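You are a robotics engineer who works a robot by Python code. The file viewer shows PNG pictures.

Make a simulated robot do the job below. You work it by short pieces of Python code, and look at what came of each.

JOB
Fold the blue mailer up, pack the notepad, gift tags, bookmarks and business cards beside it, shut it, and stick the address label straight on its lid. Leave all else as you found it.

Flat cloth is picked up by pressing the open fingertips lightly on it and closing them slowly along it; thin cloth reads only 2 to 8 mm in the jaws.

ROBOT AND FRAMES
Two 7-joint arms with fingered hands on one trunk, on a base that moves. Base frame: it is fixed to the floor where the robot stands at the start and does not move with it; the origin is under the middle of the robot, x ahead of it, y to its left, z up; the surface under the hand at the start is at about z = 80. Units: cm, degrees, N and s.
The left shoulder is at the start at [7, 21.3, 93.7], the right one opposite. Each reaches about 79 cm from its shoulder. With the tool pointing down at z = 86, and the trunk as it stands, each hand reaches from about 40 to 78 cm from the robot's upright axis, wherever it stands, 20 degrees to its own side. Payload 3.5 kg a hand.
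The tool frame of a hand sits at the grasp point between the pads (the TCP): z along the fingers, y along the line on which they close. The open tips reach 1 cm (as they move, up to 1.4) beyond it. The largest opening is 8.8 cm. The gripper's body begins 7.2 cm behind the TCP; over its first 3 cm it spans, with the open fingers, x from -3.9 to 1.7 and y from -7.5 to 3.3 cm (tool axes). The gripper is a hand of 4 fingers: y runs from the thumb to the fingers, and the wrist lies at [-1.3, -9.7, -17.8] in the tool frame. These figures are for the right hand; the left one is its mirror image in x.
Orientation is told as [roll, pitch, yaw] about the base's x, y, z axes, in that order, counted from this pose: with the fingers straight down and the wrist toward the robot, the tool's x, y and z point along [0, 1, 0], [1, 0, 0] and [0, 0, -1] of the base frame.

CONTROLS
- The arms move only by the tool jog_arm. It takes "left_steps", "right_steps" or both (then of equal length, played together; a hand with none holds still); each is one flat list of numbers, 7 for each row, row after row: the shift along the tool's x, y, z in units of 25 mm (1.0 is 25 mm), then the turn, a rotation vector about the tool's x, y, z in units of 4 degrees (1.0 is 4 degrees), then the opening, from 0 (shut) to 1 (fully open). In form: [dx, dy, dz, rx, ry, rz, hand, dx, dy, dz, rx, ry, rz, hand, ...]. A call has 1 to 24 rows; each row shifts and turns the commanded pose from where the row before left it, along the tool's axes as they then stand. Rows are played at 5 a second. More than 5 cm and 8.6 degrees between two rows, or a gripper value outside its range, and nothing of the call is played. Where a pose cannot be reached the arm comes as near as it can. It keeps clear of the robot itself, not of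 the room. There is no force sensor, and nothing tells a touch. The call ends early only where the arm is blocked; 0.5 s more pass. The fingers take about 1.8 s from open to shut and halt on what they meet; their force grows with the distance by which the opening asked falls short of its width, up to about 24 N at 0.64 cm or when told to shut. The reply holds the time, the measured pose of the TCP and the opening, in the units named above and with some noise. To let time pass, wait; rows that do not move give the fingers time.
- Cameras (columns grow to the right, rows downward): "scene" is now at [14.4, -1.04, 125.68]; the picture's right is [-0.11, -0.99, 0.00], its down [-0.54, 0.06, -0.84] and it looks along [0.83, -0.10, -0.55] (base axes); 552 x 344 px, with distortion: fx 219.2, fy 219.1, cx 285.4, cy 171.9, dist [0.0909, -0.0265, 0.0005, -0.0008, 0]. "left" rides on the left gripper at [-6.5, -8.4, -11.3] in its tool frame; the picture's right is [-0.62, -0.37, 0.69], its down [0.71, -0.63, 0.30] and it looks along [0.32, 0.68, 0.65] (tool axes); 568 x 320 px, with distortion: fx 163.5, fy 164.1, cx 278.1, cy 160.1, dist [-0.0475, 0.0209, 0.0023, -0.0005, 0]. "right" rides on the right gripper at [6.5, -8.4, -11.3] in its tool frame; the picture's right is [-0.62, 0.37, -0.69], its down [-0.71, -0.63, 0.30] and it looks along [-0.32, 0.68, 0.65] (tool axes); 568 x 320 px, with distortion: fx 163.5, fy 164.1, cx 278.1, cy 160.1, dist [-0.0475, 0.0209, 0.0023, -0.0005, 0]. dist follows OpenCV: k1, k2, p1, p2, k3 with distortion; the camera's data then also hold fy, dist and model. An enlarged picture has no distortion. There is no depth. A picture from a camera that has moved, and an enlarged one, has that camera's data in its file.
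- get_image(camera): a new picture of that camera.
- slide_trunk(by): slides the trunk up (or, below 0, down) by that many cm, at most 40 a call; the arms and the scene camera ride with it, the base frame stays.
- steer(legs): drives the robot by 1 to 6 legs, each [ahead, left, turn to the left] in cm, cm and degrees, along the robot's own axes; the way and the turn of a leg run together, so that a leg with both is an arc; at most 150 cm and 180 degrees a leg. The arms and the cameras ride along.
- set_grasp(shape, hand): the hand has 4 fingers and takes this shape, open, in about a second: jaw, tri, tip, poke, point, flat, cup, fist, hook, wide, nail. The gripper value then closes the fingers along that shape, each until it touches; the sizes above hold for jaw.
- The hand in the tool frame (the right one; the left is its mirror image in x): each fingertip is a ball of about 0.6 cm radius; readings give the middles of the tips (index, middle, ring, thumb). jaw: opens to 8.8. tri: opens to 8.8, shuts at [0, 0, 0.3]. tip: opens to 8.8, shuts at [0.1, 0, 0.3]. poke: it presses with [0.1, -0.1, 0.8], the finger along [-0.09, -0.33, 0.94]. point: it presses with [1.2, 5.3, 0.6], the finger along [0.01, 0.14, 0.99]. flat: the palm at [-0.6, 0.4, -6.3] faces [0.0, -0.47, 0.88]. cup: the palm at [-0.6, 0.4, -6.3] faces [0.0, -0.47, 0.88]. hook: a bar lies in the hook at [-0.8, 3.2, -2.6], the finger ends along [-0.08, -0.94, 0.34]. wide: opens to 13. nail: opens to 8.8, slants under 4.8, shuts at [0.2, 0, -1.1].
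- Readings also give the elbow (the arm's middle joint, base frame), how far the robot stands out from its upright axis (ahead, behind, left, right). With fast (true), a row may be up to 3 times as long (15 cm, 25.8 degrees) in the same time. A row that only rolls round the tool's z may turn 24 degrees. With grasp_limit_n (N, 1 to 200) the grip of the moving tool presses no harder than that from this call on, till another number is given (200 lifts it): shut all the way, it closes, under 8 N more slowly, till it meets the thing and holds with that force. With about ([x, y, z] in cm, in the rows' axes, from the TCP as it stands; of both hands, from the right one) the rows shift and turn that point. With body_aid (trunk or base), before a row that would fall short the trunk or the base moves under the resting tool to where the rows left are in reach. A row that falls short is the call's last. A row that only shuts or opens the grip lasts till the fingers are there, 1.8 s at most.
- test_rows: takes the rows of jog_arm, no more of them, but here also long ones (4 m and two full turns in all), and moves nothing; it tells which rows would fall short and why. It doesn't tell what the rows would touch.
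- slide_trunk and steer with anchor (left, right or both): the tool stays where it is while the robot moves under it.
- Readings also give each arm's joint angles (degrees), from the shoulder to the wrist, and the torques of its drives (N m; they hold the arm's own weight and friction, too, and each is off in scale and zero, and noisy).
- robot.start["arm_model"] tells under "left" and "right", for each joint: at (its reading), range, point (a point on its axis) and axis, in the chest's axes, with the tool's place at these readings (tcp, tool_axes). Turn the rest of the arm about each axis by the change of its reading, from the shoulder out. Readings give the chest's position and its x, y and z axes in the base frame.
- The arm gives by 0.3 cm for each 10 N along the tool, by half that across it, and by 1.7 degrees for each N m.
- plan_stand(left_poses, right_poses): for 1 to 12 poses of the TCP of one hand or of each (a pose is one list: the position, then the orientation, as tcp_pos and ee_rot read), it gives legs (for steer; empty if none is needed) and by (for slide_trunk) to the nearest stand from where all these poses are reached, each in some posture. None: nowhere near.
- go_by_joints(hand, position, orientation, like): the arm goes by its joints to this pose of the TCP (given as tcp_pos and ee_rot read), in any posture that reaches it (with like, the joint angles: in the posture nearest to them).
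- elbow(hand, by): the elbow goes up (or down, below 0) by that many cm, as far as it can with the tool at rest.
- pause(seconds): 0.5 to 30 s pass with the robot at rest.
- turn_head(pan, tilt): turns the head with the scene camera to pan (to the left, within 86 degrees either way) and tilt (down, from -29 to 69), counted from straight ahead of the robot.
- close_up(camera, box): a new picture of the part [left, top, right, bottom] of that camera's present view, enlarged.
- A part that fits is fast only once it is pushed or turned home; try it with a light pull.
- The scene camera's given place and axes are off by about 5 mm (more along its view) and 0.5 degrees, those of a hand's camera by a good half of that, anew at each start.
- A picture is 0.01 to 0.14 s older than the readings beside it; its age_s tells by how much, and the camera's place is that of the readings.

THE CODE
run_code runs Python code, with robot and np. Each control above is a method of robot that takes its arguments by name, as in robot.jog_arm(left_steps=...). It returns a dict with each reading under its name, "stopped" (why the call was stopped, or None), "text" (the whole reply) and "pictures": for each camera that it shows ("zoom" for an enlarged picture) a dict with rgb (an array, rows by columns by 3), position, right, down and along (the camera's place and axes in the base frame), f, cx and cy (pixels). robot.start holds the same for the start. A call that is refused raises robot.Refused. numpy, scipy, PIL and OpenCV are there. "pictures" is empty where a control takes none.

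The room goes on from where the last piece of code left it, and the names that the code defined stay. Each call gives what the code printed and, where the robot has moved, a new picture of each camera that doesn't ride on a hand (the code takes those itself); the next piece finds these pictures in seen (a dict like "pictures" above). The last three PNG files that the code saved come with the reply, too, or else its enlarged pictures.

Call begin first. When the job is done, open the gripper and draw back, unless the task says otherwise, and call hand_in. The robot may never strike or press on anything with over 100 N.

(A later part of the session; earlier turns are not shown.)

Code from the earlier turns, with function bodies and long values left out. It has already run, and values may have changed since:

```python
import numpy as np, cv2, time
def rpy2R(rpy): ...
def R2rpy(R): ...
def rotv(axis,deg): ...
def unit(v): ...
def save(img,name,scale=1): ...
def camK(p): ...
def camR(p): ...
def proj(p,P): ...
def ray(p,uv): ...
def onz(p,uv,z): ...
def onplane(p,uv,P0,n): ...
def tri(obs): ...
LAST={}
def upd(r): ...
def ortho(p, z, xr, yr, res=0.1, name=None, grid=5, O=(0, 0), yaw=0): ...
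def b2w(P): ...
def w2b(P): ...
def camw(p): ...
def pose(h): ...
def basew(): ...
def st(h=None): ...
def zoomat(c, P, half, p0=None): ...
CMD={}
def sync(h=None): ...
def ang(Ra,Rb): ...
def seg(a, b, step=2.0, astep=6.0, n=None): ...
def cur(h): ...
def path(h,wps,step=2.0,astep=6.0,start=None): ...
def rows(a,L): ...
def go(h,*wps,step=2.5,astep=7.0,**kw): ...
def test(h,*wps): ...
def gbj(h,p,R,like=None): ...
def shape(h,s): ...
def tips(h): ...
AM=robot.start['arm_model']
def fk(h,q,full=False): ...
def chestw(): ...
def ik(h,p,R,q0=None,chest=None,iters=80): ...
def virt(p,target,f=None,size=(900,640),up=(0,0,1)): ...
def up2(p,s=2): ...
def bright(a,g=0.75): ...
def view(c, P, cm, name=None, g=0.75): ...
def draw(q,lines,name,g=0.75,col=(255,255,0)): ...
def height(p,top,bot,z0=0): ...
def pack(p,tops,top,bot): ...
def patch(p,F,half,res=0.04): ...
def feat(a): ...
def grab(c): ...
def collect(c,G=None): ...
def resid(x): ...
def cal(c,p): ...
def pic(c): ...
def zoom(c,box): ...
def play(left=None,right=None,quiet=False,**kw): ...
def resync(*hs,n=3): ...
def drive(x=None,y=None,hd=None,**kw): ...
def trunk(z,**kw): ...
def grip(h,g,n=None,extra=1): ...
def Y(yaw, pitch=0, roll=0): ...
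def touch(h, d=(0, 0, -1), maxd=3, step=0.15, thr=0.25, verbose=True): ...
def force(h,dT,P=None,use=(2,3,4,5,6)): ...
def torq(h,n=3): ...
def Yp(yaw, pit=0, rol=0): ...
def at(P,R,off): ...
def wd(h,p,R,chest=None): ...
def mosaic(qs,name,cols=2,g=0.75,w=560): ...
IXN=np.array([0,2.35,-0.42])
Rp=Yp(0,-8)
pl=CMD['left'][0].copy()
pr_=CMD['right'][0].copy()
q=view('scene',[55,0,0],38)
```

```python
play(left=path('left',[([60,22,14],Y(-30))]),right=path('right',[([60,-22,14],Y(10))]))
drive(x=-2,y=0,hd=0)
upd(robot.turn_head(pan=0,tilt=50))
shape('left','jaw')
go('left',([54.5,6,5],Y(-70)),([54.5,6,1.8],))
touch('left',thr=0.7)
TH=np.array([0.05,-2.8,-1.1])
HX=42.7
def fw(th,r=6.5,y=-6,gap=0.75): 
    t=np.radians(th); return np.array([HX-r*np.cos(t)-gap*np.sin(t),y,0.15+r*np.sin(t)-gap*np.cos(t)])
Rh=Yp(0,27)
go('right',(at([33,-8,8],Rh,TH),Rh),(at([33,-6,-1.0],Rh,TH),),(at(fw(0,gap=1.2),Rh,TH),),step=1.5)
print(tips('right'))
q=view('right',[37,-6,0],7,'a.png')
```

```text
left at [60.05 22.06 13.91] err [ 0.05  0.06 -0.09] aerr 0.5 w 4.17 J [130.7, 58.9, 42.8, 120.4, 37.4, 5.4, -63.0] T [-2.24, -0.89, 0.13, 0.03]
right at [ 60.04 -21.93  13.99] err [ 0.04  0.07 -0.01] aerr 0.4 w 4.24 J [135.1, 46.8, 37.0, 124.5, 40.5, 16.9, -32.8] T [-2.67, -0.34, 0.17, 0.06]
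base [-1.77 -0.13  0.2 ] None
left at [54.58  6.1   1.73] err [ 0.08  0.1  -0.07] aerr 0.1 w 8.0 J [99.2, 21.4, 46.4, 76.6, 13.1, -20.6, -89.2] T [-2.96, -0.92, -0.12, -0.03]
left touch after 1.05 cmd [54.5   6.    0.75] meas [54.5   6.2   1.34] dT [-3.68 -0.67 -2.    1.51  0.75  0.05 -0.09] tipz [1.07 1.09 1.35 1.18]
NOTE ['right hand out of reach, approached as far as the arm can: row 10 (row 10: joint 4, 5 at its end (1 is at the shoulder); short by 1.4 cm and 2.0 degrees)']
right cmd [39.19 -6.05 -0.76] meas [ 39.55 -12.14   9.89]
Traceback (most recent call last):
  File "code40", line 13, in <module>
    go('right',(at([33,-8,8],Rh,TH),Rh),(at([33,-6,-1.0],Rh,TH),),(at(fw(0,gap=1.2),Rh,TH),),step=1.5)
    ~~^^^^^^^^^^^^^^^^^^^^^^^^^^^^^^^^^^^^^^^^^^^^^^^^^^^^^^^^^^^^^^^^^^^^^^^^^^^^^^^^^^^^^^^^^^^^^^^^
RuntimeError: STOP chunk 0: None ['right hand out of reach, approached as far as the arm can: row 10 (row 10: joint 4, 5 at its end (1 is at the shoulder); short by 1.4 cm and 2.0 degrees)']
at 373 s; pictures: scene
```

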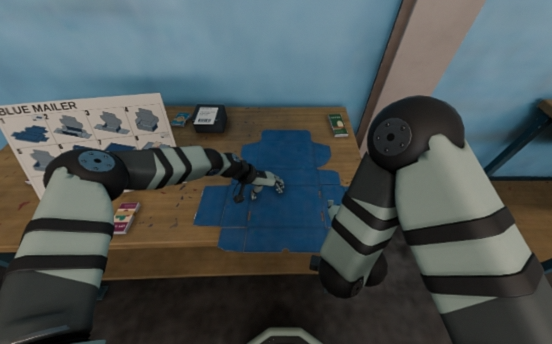

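```python
lib7=r'''
def pretest(D):
    n=max(len(L) for L in D.values()); idx=sorted(set(np.round(np.linspace(0,n-1,min(n,24))).astype(int)))
    args={h+'_steps':rows(CMD[h],[L[min(i,len(L)-1)] for i in idx]) for h,L in D.items()}
    t=robot.test_rows(**args)['text']; l=[x for x in t.split('\n') if 'fingertips at' not in x]
    ok='fall short' not in t
    return ok,' | '.join(l)+' (of %d)'%len(idx)
if '_play' not in globals(): _play=play
def play(left=None,right=None,quiet=False,check=True,**kw):
    D={h:list(L) for h,L in(('left',left),('right',right)) if L}
    if check and max(len(L) for L in D.values())>1:
        ok,t=pretest(D)
        if not ok: raise RuntimeError('NOT MOVED: '+t)
    return _play(left=left,right=right,quiet=quiet,**kw)
def tst(h,*wps): return pretest({h:path(h,wps,2.5,7)})
def elb(h,by):
    upd(robot.elbow(hand=h,by=by)); st(h)
'''
open('lib7.py','w').write(lib7); exec(lib7)
go('left',([54.5,6,4],))
trunk(42)
go('left',([54,6,4],Y(-55)),([54,6,1.8],))
touch('left',thr=0.7)
st()
W=[(at([33,-8,8],Rh,TH),Rh),(at([33,-6,-1.0],Rh,TH),),(at(fw(0,gap=1.2),Rh,TH),)]+[(at(fw(t),Rh,TH),) for t in range(15,151,15)]
print(tst('right',*W))
```

```text
left at [54.37  6.06  3.95] err [-0.13  0.06 -0.05] aerr 0.2 w 7.98 J [102.4, 21.9, 46.3, 79.0, 14.0, -21.0, -87.5] T [-2.57, -0.81, 0.03, 0.04]
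left at [54.17  5.97  1.97] err [ 0.17 -0.03  0.17] aerr 0.1 w 7.98 J [89.4, 20.2, 47.0, 75.8, 10.3, -4.6, -81.2] T [-1.38, -1.0, 0.1, -0.04]
left touch after 0.90 cmd [54.   6.   0.9] meas [54.11  6.02  1.23] dT [-2.24  0.87 -1.47  0.5   0.77  0.06  0.02] tipz [0.94 0.95 1.21 1.09]
left [54.11  6.02  1.23] [ -0.   -0.4 -55.1] jaw w 8.01 J [88.3, 19.8, 46.6, 74.6, 9.4, -4.8, -81.5] elb [33. 29. 39.]
right [ 39.59 -12.06  17.12] [ -0.7 -18.5   3.2] nail w 4.24 J [120.0, -11.4, 35.5, 144.1, 83.5, 55.5, 72.5] elb [ 31. -14.  54.]
t 387.9 base [-1.76 -0.13  0.2 ] chest [-1.7 -0.  42.2] stopped None
(False, "right hand would fall short: row 1, 2, 3, 4, 5, 6, 7, 8, 9 (row 1: the arm would meet the robot's body; short by 1.3 cm and 1.0 degrees; another posture of the arm reaches the last pose; with body_aid the robot looks for a place from which the rows are in reach) (of 21)")
at 389 s; pictures: scene
```

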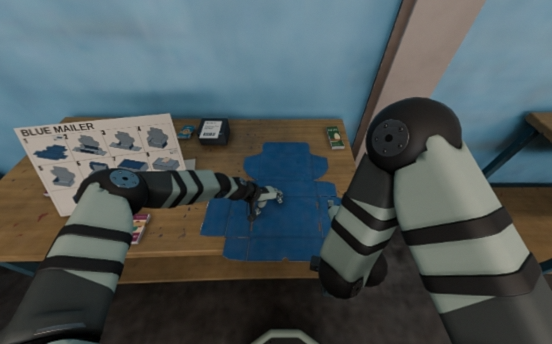

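```python
def postures(h,p,R,n=40,chest=None,show=True):
    rg=np.array(AM[h]['range']); rs=np.random.RandomState(0); out=[]
    for k in range(n):
        q0=rg[:,0]+(rg[:,1]-rg[:,0])*rs.rand(7); q0[3]=100
        q,e,pts=ik(h,p,R,q0,chest,iters=60)
        if e<0.1:
            m=np.min(np.minimum(q-rg[:,0],rg[:,1]-q)); out.append((q,m,pts[3]))
    out.sort(key=lambda o:o[2][2]); res=[]
    for o in out:
        if all(np.abs(o[0]-r[0]).max()>15 for r in res): res.append(o)
    if show:
        for q,m,e in res: print(q.round(0),'m %.0f'%m,'elb',e.round(0))
    return res
for w in (W[1][0],W[8][0],W[-1][0]):
    print(w,wd('right',w,Rh)); postures('right',w,Rh)
```

```text
[35.99 -6.05 -0.71] 37.188349838690065
[-21.   6. 136. 111. -47.  20. 171.] m 1 elb [ -4. -23.  14.]
[ 65.  14.  51. 112.  40. 103. -12.] m 12 elb [ 31. -26.  28.]
[ 75.   5.  29. 113.  -5. 101. -35.] m 14 elb [ 33. -22.  32.]
[44.94 -6.05  6.94] 35.982933293716854
[ -8.  -2. 143. 114. -47.  37. 160.] m 4 elb [  3. -19.  13.]
[  6.  13. 123. 113. -64.  44. 171.] m 1 elb [ 10. -25.  13.]
[ 71.  22.  71. 113.  62.  90. -10.] m 22 elb [ 32. -30.  32.]
[ 77.  23.  62. 115.  38.  89. -26.] m 26 elb [ 32. -30.  34.]
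[ 80.  23.  55. 116.  21.  88. -37.] m 27 elb [ 32. -31.  36.]
[ 84.  11.  28. 112. -65.  90. -94.] m 19 elb [ 34. -25.  36.]
[ 83.  21.  45. 116.  -8.  88. -57.] m 27 elb [ 33. -30.  37.]
[ 84.  18.  39. 116. -25.  88. -67.] m 27 elb [ 33. -29.  37.]
[50.95 -6.05  4.34] 41.700967713420106
[  45.   26.   83.   97.  -56.   62. -135.] m 28 elb [ 24. -32.  22.]
[  58.   26.   66.   98.  -49.   69. -115.] m 35 elb [ 28. -32.  27.]
[ 70.  24.  55. 100. -33.  74. -90.] m 41 elb [ 31. -31.  31.]
[ 75.  23.  51. 101. -19.  75. -73.] m 40 elb [ 32. -31.  33.]
[ 80.  20.  49. 101.  -2.  76. -54.] m 39 elb [ 33. -29.  35.]
[ 86.  11.  46. 100.  33.  74. -15.] m 34 elb [ 34. -25.  38.]
[89.  5. 42. 99. 44. 72.  2.] m 28 elb [ 35. -22.  40.]
[93. -7. 32. 97. 54. 65. 25.] m 16 elb [ 34. -16.  41.]
[ 97. -22.  18.  97.  55.  56.  46.] m 1 elb [ 32. -10.  43.]
at 389 s; pictures: none, as the robot has not moved
```

```python
gbj('right',at([33,-7,8],Rh,TH),Rh,like=[80,23,55,116,21,88,-37]); resync('right')
W=[(at([33,-6,-1.0],Rh,TH),),(at(fw(0,gap=1.2),Rh,TH),)]+[(at(fw(t),Rh,TH),) for t in range(15,151,15)]
print(tst('right',*W))
go('right',*W[:2],step=1.2)
print(tips('right'))
q=view('right',[37,-6,0],7,'a.png')
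```

```text
right [35.85 -6.99  8.34] [  0.1 -26.9  -0.3] nail w 4.24 J [76.8, 22.3, 49.9, 131.5, 13.7, 106.8, -39.9] elb [ 32. -31.  34.]
t 394.0 base [-1.76 -0.13  0.2 ] chest [-1.7 -0.1 42.2] stopped None
(True, 'every row is in reach (of 16)')
right at [39.39 -6.24 -0.89] err [ 0.19 -0.19 -0.13] aerr 0.1 w 4.24 J [74.1, 10.3, 39.2, 109.5, 15.2, 95.4, -24.9] T [2.15, -0.17, 0.4, 0.07]
[[41.36 -6.09  1.19]
 [37.31 -6.93  2.53]
 [36.82 -8.38  3.05]
 [36.35 -6.17 -1.1 ]]
at 402 s; pictures: scene, a.png
```

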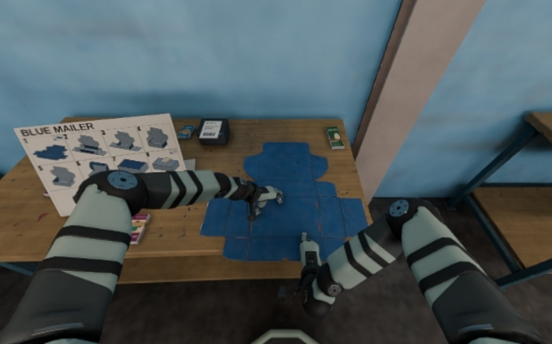

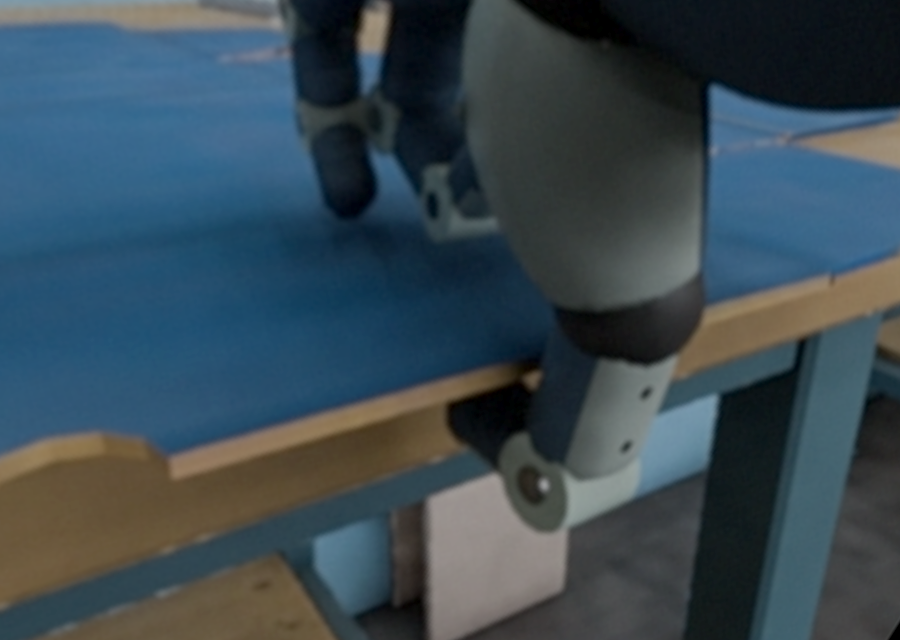

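```python
qs=[]
go('right',*[(at(fw(t),Rh,TH),) for t in range(0,46,5)],step=1)
qs+=[view('right',fw(45),9),view('left',[42,0,3],16)]
go('right',*[(at(fw(t),Rh,TH),) for t in range(50,91,5)],step=1)
qs+=[view('right',fw(90),9),view('left',[42,0,3],16)]
mosaic(qs,'a.png'); print(tips('right')[3],LAST['right_fingertips'][3])
q=view('scene',[48,0,0],32,'b.png')
```

```text
right at [40.75 -6.19  4.36] err [ 0.18 -0.14 -0.15] aerr 0.3 w 4.26 J [78.1, 17.9, 47.1, 118.0, 16.1, 95.7, -33.6] T [0.92, -0.57, 0.73, 0.4]
right at [44.86 -6.31  6.86] err [-0.09 -0.26 -0.08] aerr 0.4 w 4.23 J [80.7, 22.6, 53.4, 116.5, 16.5, 88.6, -40.2] T [0.59, -0.72, 0.59, 0.35]
[41.77 -6.04  6.64] [0.27, -2.85, -1.2]
at 417 s; pictures: scene, a.png, b.png
```

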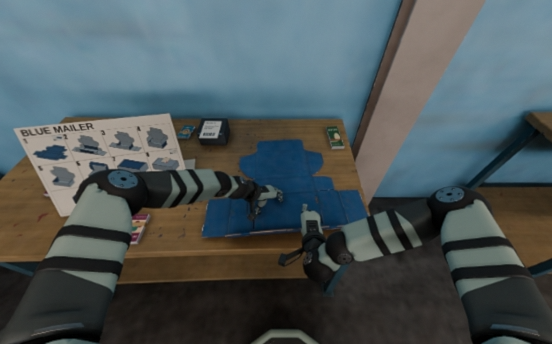

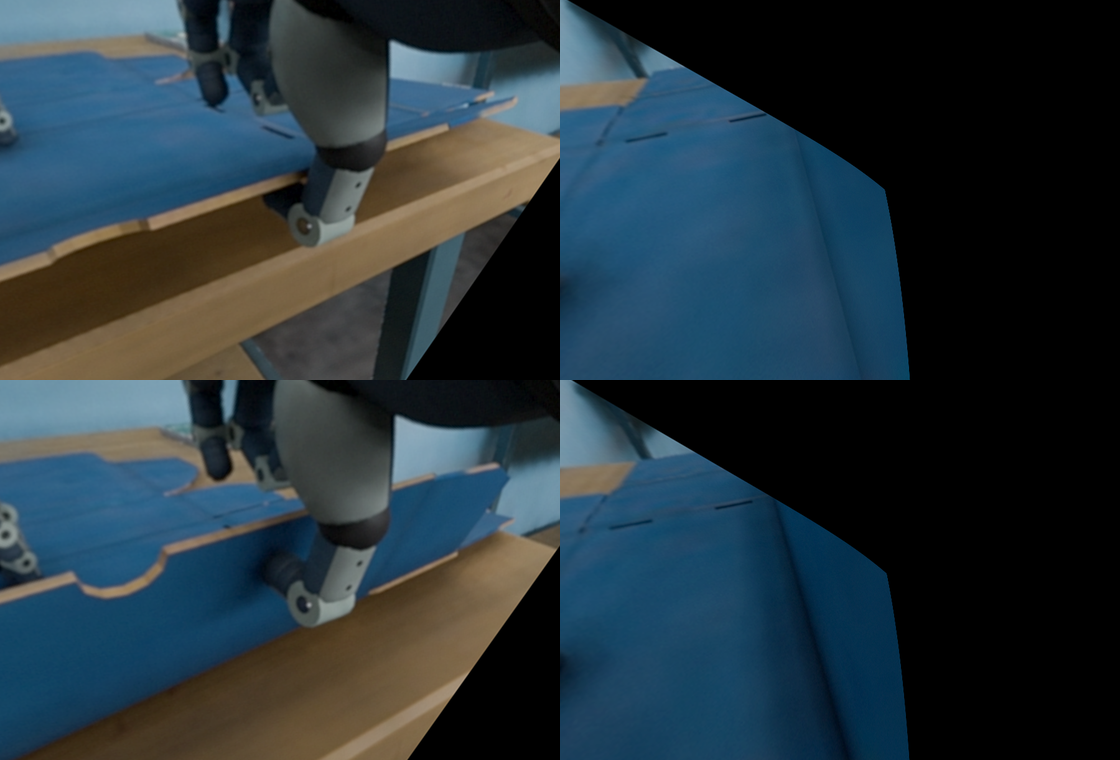

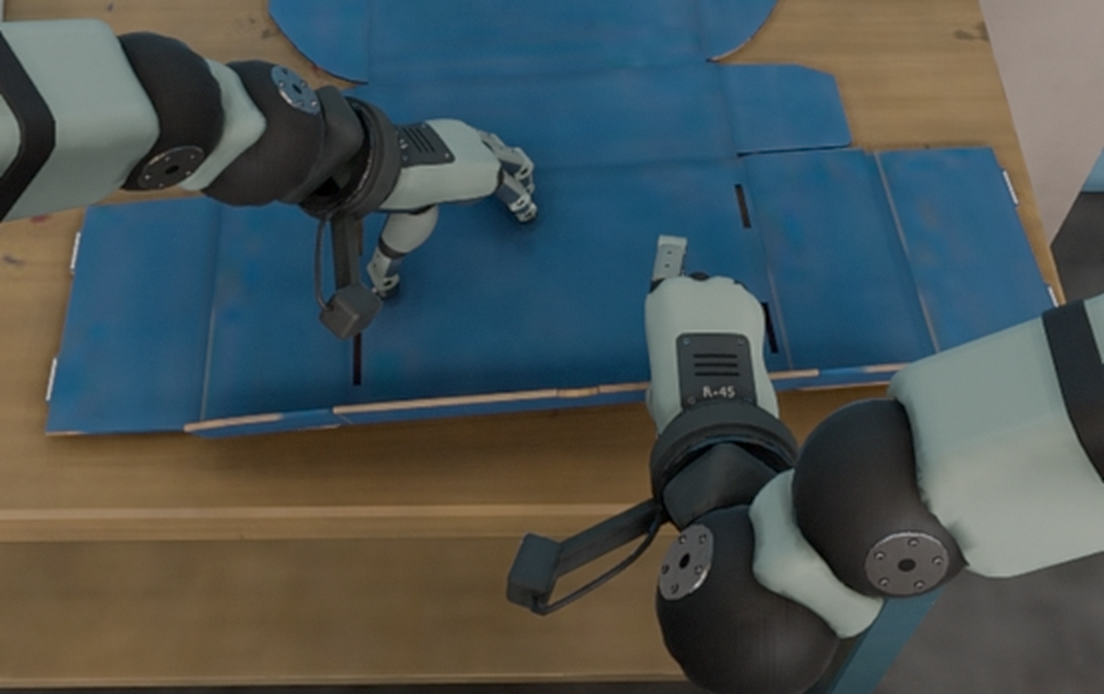

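```python
Tw=torq('right',2); qa=q; qr=pic('right'); 
qa2=view('right',[43,0,4],14,'a.png')
go('right',*[(at(fw(t,r=6.8),Rh,TH),) for t in range(85,40,-5)],(at([32,-6,5],Rh,TH),),step=1)
T0=torq('right',2); print(Tw-T0)
qb=view('scene',[48,0,0],32,'b.png')
qb2=view('right',[42,0,3],14,'c.png')
```

```text
right at [35.23 -6.08  5.31] err [ 0.24 -0.03  0.02] aerr 0.3 w 4.26 J [73.3, 17.8, 47.9, 126.1, 16.2, 107.3, -34.4] T [2.65, -0.22, 0.32, 0.11]
[ 3.48 -0.09  2.24 -1.8  -0.29  0.09  0.09]
at 431 s; pictures: scene, a.png, b.png, c.png
```

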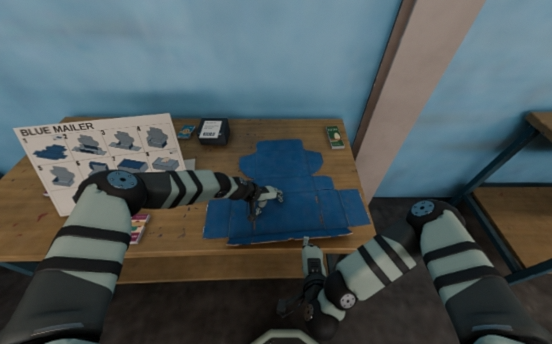

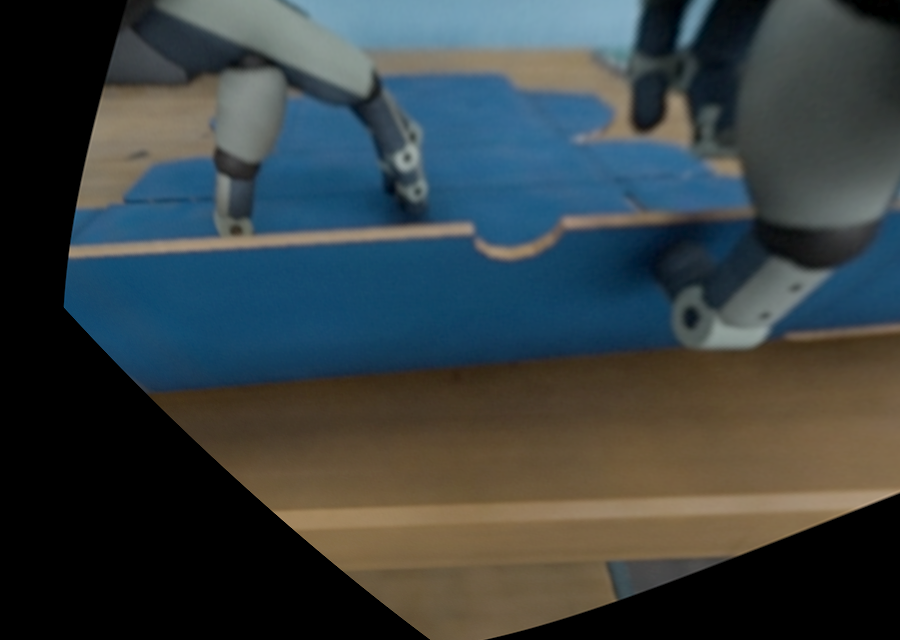

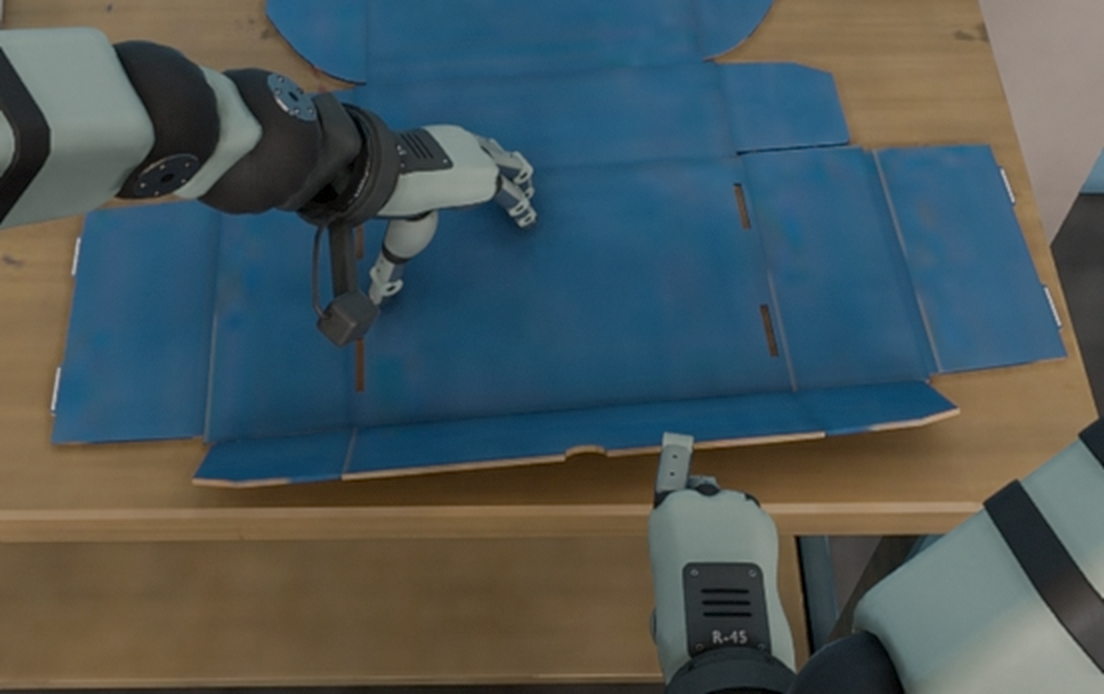

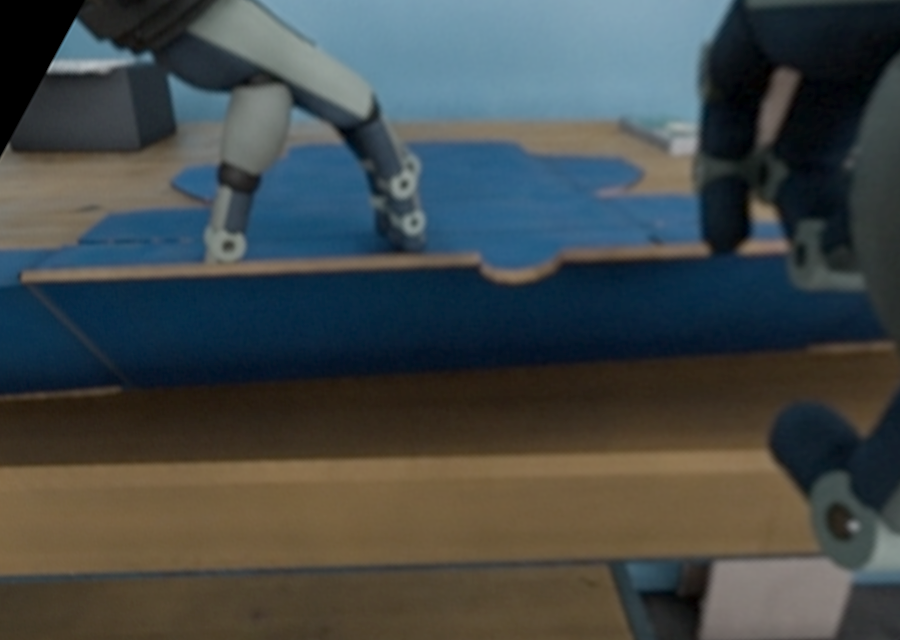

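```python
lib8=r'''
from scipy.optimize import least_squares
BOX=dict(x=50.9,y=0.05,yaw=0,tilt=0,F=0,B=0,FL=0,FR=0,BL=0,BR=0,SL=0,SR=0,IL=0,IR=0,LID=0,TK=0,DL=0,DR=0)
def H(R=np.eye(3),t=(0,0,0)):
    M=np.eye(4);M[:3,:3]=R;M[:3,3]=t;return M
def hinge(p,axis,deg): 
    R=rotv(axis,deg) ; return H(R,np.array(p,float)-R@np.array(p,float))
def frames(b):
    z=0.1
    T=H(rotv([0,0,1],b['yaw']),(b['x'],b['y'],0))@hinge((8.2,0,0),[0,1,0],b['tilt'])
    f={'base':T}
    f['F']=T@hinge((-8.2,0,z),[0,1,0],b['F']); f['B']=T@hinge((8.2,0,z),[0,-1,0],b['B'])
    f['LID']=f['B']@hinge((16.1,0,z),[0,-1,0],b['LID']); f['TK']=f['LID']@hinge((31.9,0,z),[0,-1,0],b['TK'])
    for s,n in((1,'L'),(-1,'R')):
        f['F'+n]=f['F']@hinge((0,12.2*s,z),[s,0,0],b['F'+n]); f['B'+n]=f['B']@hinge((0,12.2*s,z),[s,0,0],b['B'+n])
        f['S'+n]=T@hinge((0,12.6*s,z),[s,0,0],b['S'+n])
        f['P'+n]=f['S'+n]@hinge((0,20.4*s,z),[s,0,0],b['I'+n]/2); f['I'+n]=f['P'+n]@hinge((0,21.2*s,z),[s,0,0],b['I'+n]/2)
        f['D'+n]=f['LID']@hinge((0,11.35*s,z),[s,0,0],b['D'+n])
    return f
POLY={'base':[(-8.2,-12.6),(-8.2,12.6),(8.2,12.6),(8.2,-12.6)],'F':[(-8.2,12.2),(-16,12.2),(-16,-12.2),(-8.2,-12.2)],'B':[(8.2,12.2),(16.1,12.2),(16.1,-12.2),(8.2,-12.2)],
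 'LID':[(16.1,11.35),(31.9,11.35),(31.9,-11.35),(16.1,-11.35)],'TK':[(31.9,10.9),(38,10.9),(39.3,9.5),(39.3,-9.5),(38,-10.9),(31.9,-10.9)]}
for s,n in((1,'L'),(-1,'R')):
    POLY['F'+n]=[(u,v*s) for u,v in[(-8.45,12.2),(-8.45,20.0),(-14.3,20.0),(-15.5,17.6),(-15.9,12.2)]]
    POLY['B'+n]=[(u,v*s) for u,v in[(8.45,12.2),(8.45,20.0),(14.3,20.0),(15.5,17.6),(15.9,12.2)]]
    POLY['S'+n]=[(u,v*s) for u,v in[(-8.2,12.6),(-8.2,20.4),(8.2,20.4),(8.2,12.6)]]
    POLY['I'+n]=[(u,v*s) for u,v in[(-7.8,21.2),(-7.55,28.95),(7.55,28.95),(7.8,21.2)]]
    POLY['D'+n]=[(u,v*s) for u,v in[(16.3,11.35),(17.2,13.8),(19.8,16.4),(23.2,18.45),(29,18.45),(31.3,11.35)]]
def bp(panel,u,v,w=0.1,b=None):
    return (frames(b or BOX)[panel]@np.array([u,v,w,1]))[:3]
def wire(b=None):
    f=frames(b or BOX); return [np.array([(f[k]@[u,v,0.1,1])[:3] for u,v in P+P[:1]]) for k,P in POLY.items()]
def fit(obs,free,b=None,keep=True):
    b=dict(b or BOX)
    def res(x):
        c=dict(b); c.update(zip(free,x)); f=frames(c)
        return np.concatenate([proj(q,(f[k]@[u,v,0.1,1])[:3])[0]-np.array(px) for q,k,u,v,px in obs])
    s=least_squares(res,[b[k] for k in free]); b.update(zip(free,[round(float(v),2) for v in s.x]))
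    print({k:b[k] for k in free},'res',np.linalg.norm(s.fun.reshape(-1,2),axis=1).round(1))
    if keep: BOX.update(b)
    return b
def ov(q,name,b=None,extra=[]): draw(q,wire(b)+extra,name)
'''
open('lib8.py','w').write(lib8); exec(lib8)
BOX['F']=50
b1=fit([(qa,'IL',-7.55,28.95,(46,434)),(qa,'IL',7.55,28.95,(88,208)),(qa,'IR',7.55,-28.95,(993,149)),(qa,'F',-16,12.2,(333,411)),(qa,'F',-16,-12.2,(818,373)),(qa,'SR',8.2,-12.6,(739,157))],['x','y','yaw','tilt','F'],keep=False)
b2=fit([(qb,'IL',-7.55,28.95,(52,445)),(qb,'IL',7.55,28.95,(85,213)),(qb,'IR',7.55,-28.95,(990,145)),(qb,'IR',-7.55,-28.95,(1066,357)),(qb,'F',-16,12.2,(342,477)),(qb,'F',-16,-12.2,(824,434))],['x','y','yaw','F'])
ov(qb,'a.png')
```

```text
{'x': 52.48, 'y': -0.35, 'yaw': 4.96, 'tilt': 3.15, 'F': 66.12} res [1.1 1.6 1.4 1.6 1.7 2.4]
{'x': 52.55, 'y': -0.4, 'yaw': 5.58, 'F': 48.91} res [1.1 1.  0.6 1.9 0.8 1.6]
at 431 s; pictures: a.png
```

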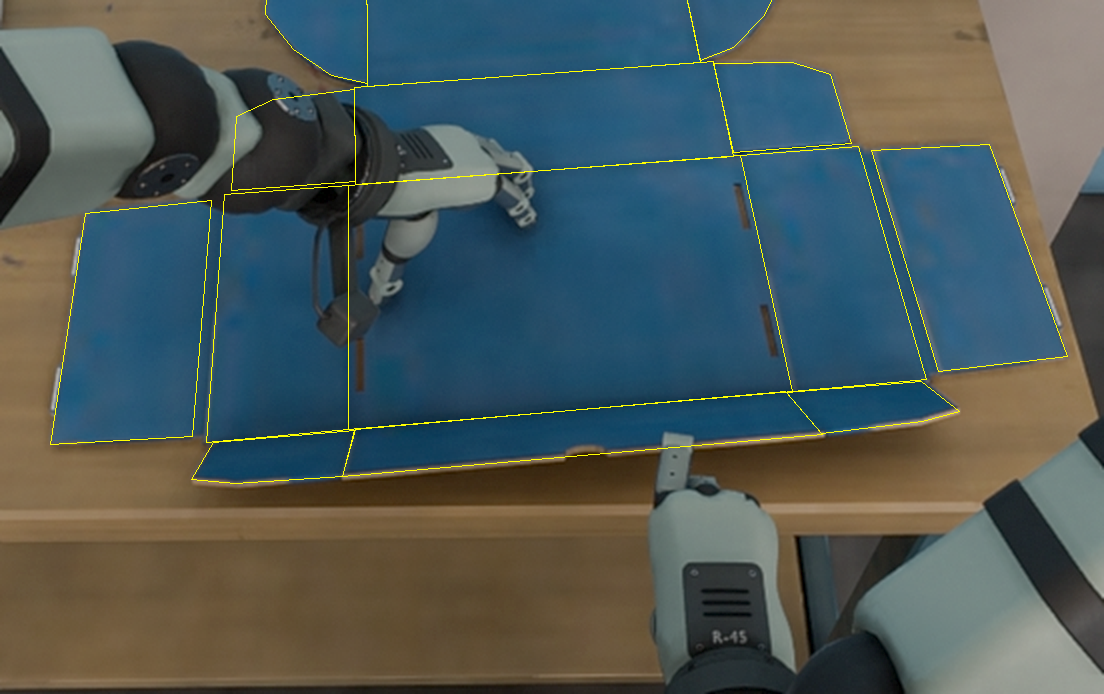

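```python
def B(**k): b=dict(BOX); b.update(k); return b
def L2W(u,v,z): return rotv([0,0,1],BOX['yaw'])@np.array([u,v,z])+[BOX['x'],BOX['y'],0]
def YB(yaw,pit=0,rol=0): return Yp(yaw+BOX['yaw'],pit,rol)
def press(h,extra=0.9,thr=0.35):
    touch(h,thr=thr,verbose=False); T0=np.array(LAST[h+'_joint torques'])
    go(h,(CMD[h][0]-[0,0,extra],),step=0.3,quiet=True)
    print(h,'press',pose(h)[0],'F+',force(h,np.array(LAST[h+'_joint torques'])-T0,use=range(7)),'tipz',tips(h)[:,2])
go('left',(CMD['left'][0]+[0,0,2],),(L2W(-1.5,4.5,3),YB(-85)),(L2W(-1.5,4.5,1.7),))
press('left',0.9)
Rh=YB(0,27)
def fwp(th,r=6.5,v=-6): return at(bp('F',-8.2-r,v,-0.6,B(F=th)),Rh,TH)
go('right',(fwp(35),Rh),*[(fwp(t),) for t in range(40,91,5)],step=1)
q1=view('scene',[50,0,0],32); ov(q1,'a.png',B(F=90))
```

```text
left at [50.53  3.96  1.47] err [-0.09  0.02 -0.23] aerr 0.3 w 8.52 J [90.2, 16.6, 43.1, 73.0, 6.7, -20.8, -96.9] T [-1.77, -0.93, 0.02, 0.03]
left press [50.75  3.78  1.18] F+ [-1.04  0.77 13.15] tipz [1.12 0.95 1.28 0.94]
right at [47.26 -7.04  6.97] err [-0.   -0.04  0.08] aerr 0.3 w 4.27 J [93.6, 14.7, 39.3, 113.9, 21.2, 78.1, -22.3] T [-1.85, -0.35, 0.82, 0.13]
at 441 s; pictures: scene, a.png
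```

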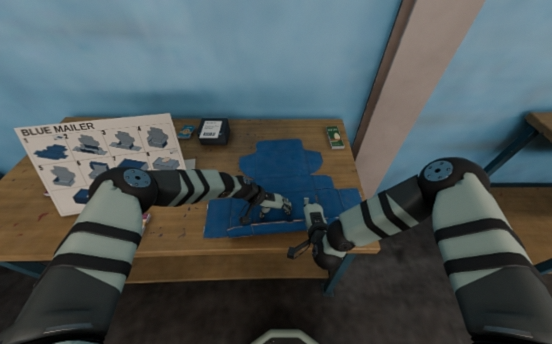

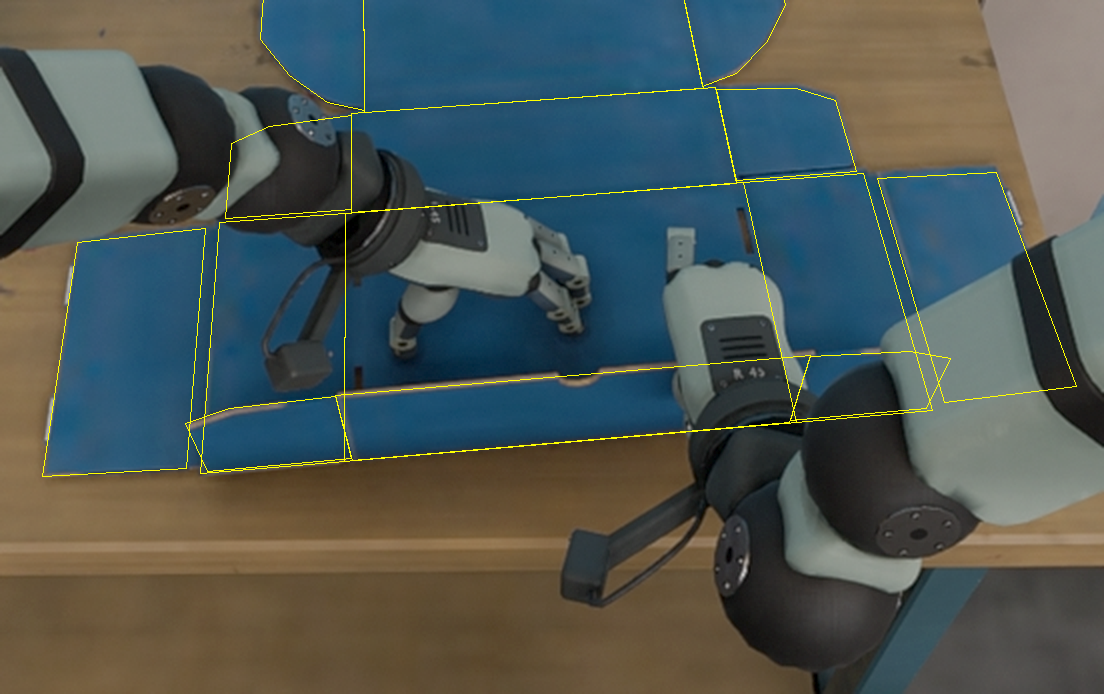

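```python
go('right',*[(fwp(t),) for t in range(92,114,4)],step=0.6)
q1=view('scene',[50,0,0],32); ov(q1,'a.png',B(F=112))
go('right',*[(fwp(t),) for t in range(108,65,-6)],step=1)
q2=view('scene',[50,0,0],32); ov(q2,'b.png',B(F=90))
```

```text
right at [49.8  -6.61  6.76] err [0.06 0.14 0.08] aerr 0.2 w 4.29 J [94.8, 11.5, 36.8, 108.3, 19.6, 73.0, -20.6] T [-2.43, -0.28, 0.71, 0.09]
right at [44.92 -7.27  6.08] err [ 0.23 -0.03  0.04] aerr 0.3 w 4.31 J [91.4, 13.7, 37.7, 116.2, 21.3, 82.8, -20.5] T [0.52, -0.21, 0.08, 0.1]
at 451 s; pictures: scene, a.png, b.png
```

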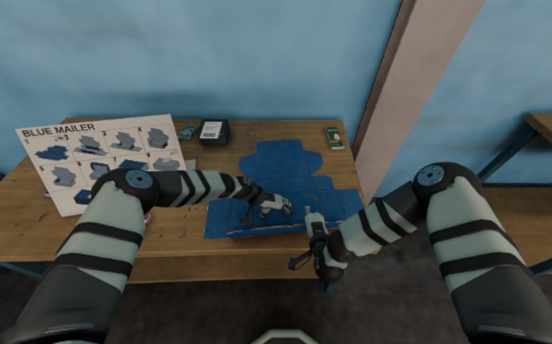

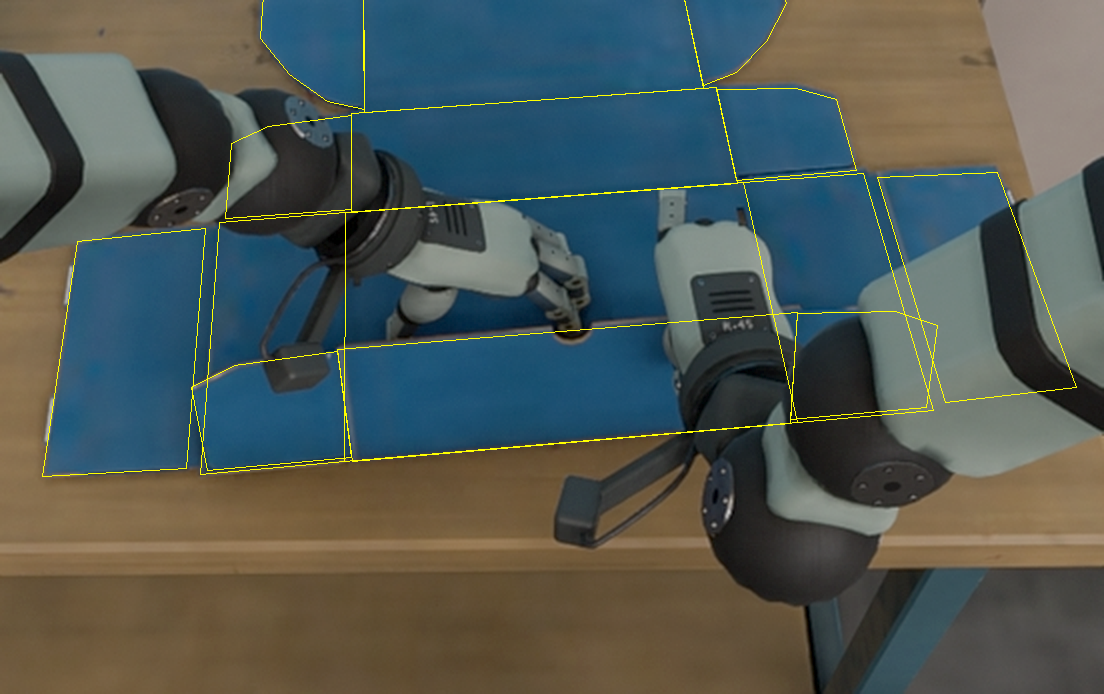

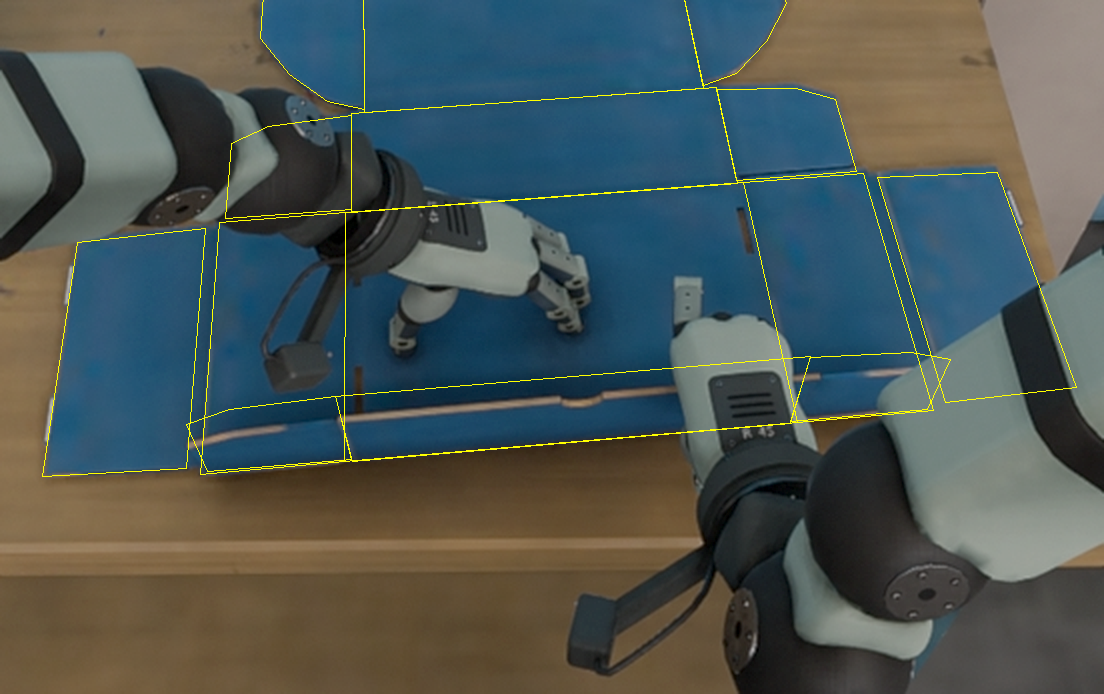

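```python
fit([(q2,'IL',-7.55,28.95,(43,476)),(q2,'IL',7.55,28.95,(77,243)),(q2,'IR',7.55,-28.95,(996,166)),(q2,'F',-16,12.2,(339,421)),(q2,'F',-16,-12.2,(820,376))],['x','y','yaw','F'])
upd(robot.pause(seconds=10)); q3=view('scene',[50,0,0],32); ov(q3,'a.png')
go('left',(CMD['left'][0]+[0,0,3],),(L2W(1,4.5,3),YB(-80)),(L2W(1,4.5,1.7),))
press('left',1.0)
go('right',*[(fwp(t),) for t in range(75,129,4)],step=0.6)
q1=view('scene',[50,0,0],32); ov(q1,'b.png',B(F=127))
go('right',*[(fwp(t),) for t in range(120,70,-6)],step=1)
q2=view('scene',[50,0,0],32); ov(q2,'c.png',B(F=90))
```

```text
{'x': 52.77, 'y': -0.45, 'yaw': 6.06, 'F': 79.5} res [2.4 1.1 1.  0.1 2.1]
left at [53.23  4.12  1.89] err [-0.06 -0.01  0.19] aerr 0.5 w 7.96 J [88.7, 15.3, 44.6, 67.4, 8.0, -21.2, -93.4] T [-2.09, -0.97, 0.04, -0.02]
left press [53.33  3.98  1.06] F+ [-3.09  1.26 16.68] tipz [1.02 0.94 1.17 0.87]
right at [51.45 -6.83  6.19] err [-0.12 -0.14  0.19] aerr 0.2 w 4.23 J [95.0, 9.1, 33.7, 103.3, 16.2, 69.0, -20.5] T [-3.07, -0.31, 0.6, 0.07]
right at [45.83 -7.57  6.35] err [ 0.26 -0.24 -0.01] aerr 0.3 w 4.19 J [92.6, 12.9, 36.2, 114.9, 19.9, 81.0, -20.3] T [0.11, -0.25, 0.44, 0.15]
at 484 s; pictures: scene, a.png, b.png, c.png
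```

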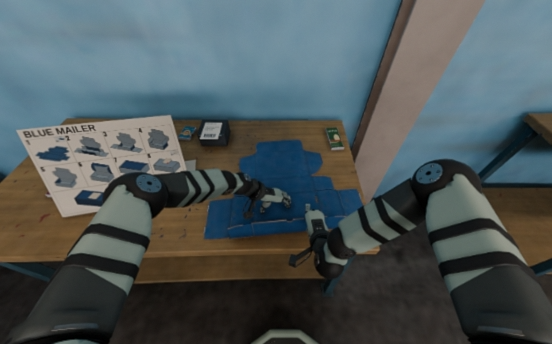

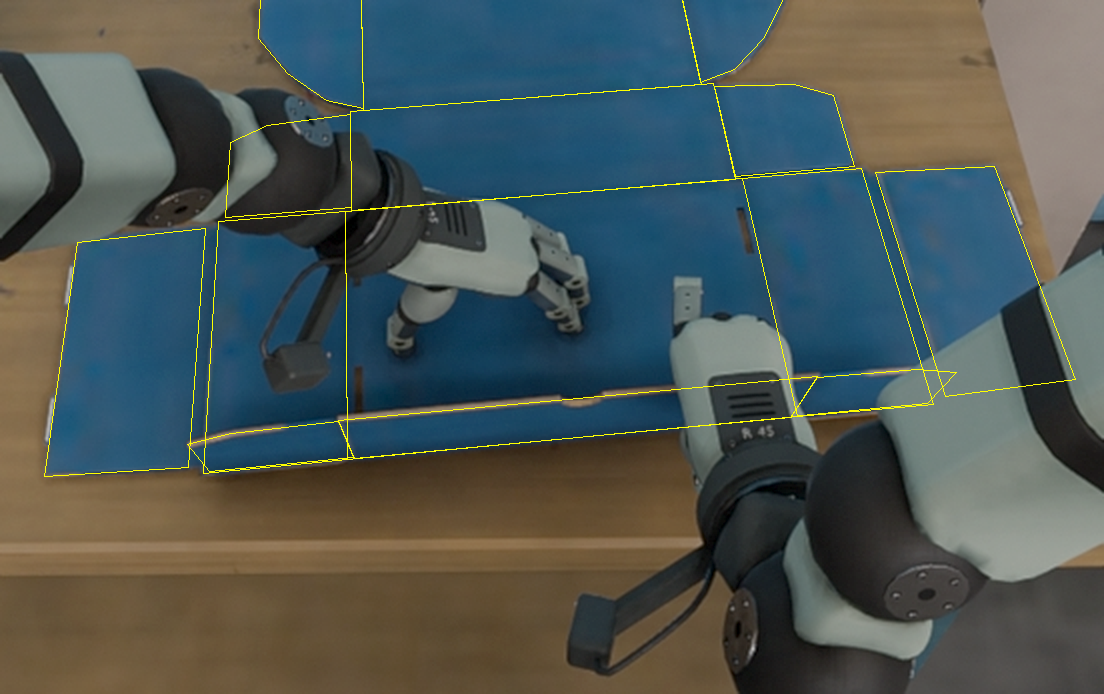

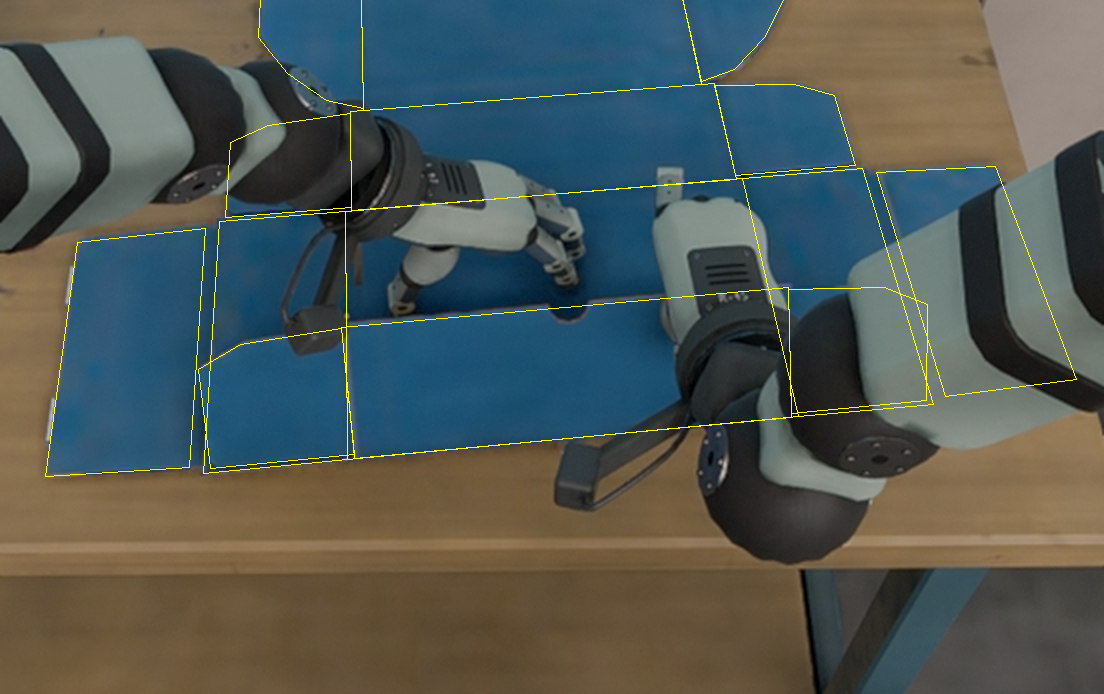

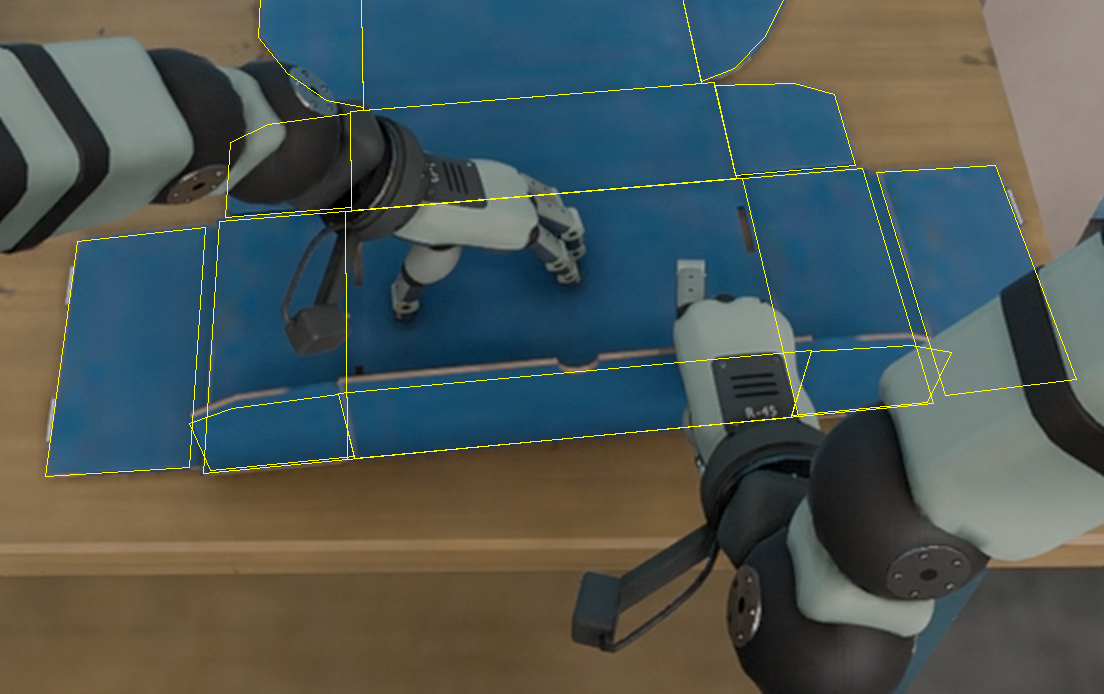

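```python
BOX['F']=95
go('left',(CMD['left'][0]+[0,0,12],),([48,22,20],Y(-50)))
go('right',(CMD['right'][0]+[-1,0,9],),(L2W(-7.7,-3,15),YB(0)))
shape('right','jaw'); grip('right',0.4,n=200)
q=view('scene',[55,0,0],36); ov(q,'a.png')
go('right',(L2W(-7.7,-3,5.3),),step=1.5)
grip('right',0,n=15,extra=2)
q=view('right',L2W(-7.7,-3,5.3),9,'b.png')
print(LAST['right_fingertips'])
```

```text
left at [48.1  22.04 20.  ] err [0.1  0.04 0.  ] aerr 0.1 w 8.05 J [127.7, 54.0, 37.3, 108.6, 25.8, -12.1, -83.5] T [-2.08, -0.99, -0.1, -0.02]
right at [45.59 -4.39 14.98] err [ 0.16 -0.14 -0.02] aerr 0.1 w 4.19 J [21.2, 6.3, 146.9, 117.6, 3.5, 98.9, -148.1] T [5.48, -0.14, -0.29, 0.14]
right w 3.38
right at [45.73 -4.43  5.29] err [ 0.3  -0.18 -0.01] aerr 0.1 w 3.54 J [17.9, 14.5, 138.2, 108.4, 0.6, 82.2, -140.7] T [5.67, -0.31, -0.31, 0.14]
right w 0.0
[[0.33, 0.28, 0.28], [-0.85, 0.25, 0.39], [-2.32, 0.29, 0.16], [-0.03, -0.72, 0.22]]
at 505 s; pictures: scene, a.png, b.png
```

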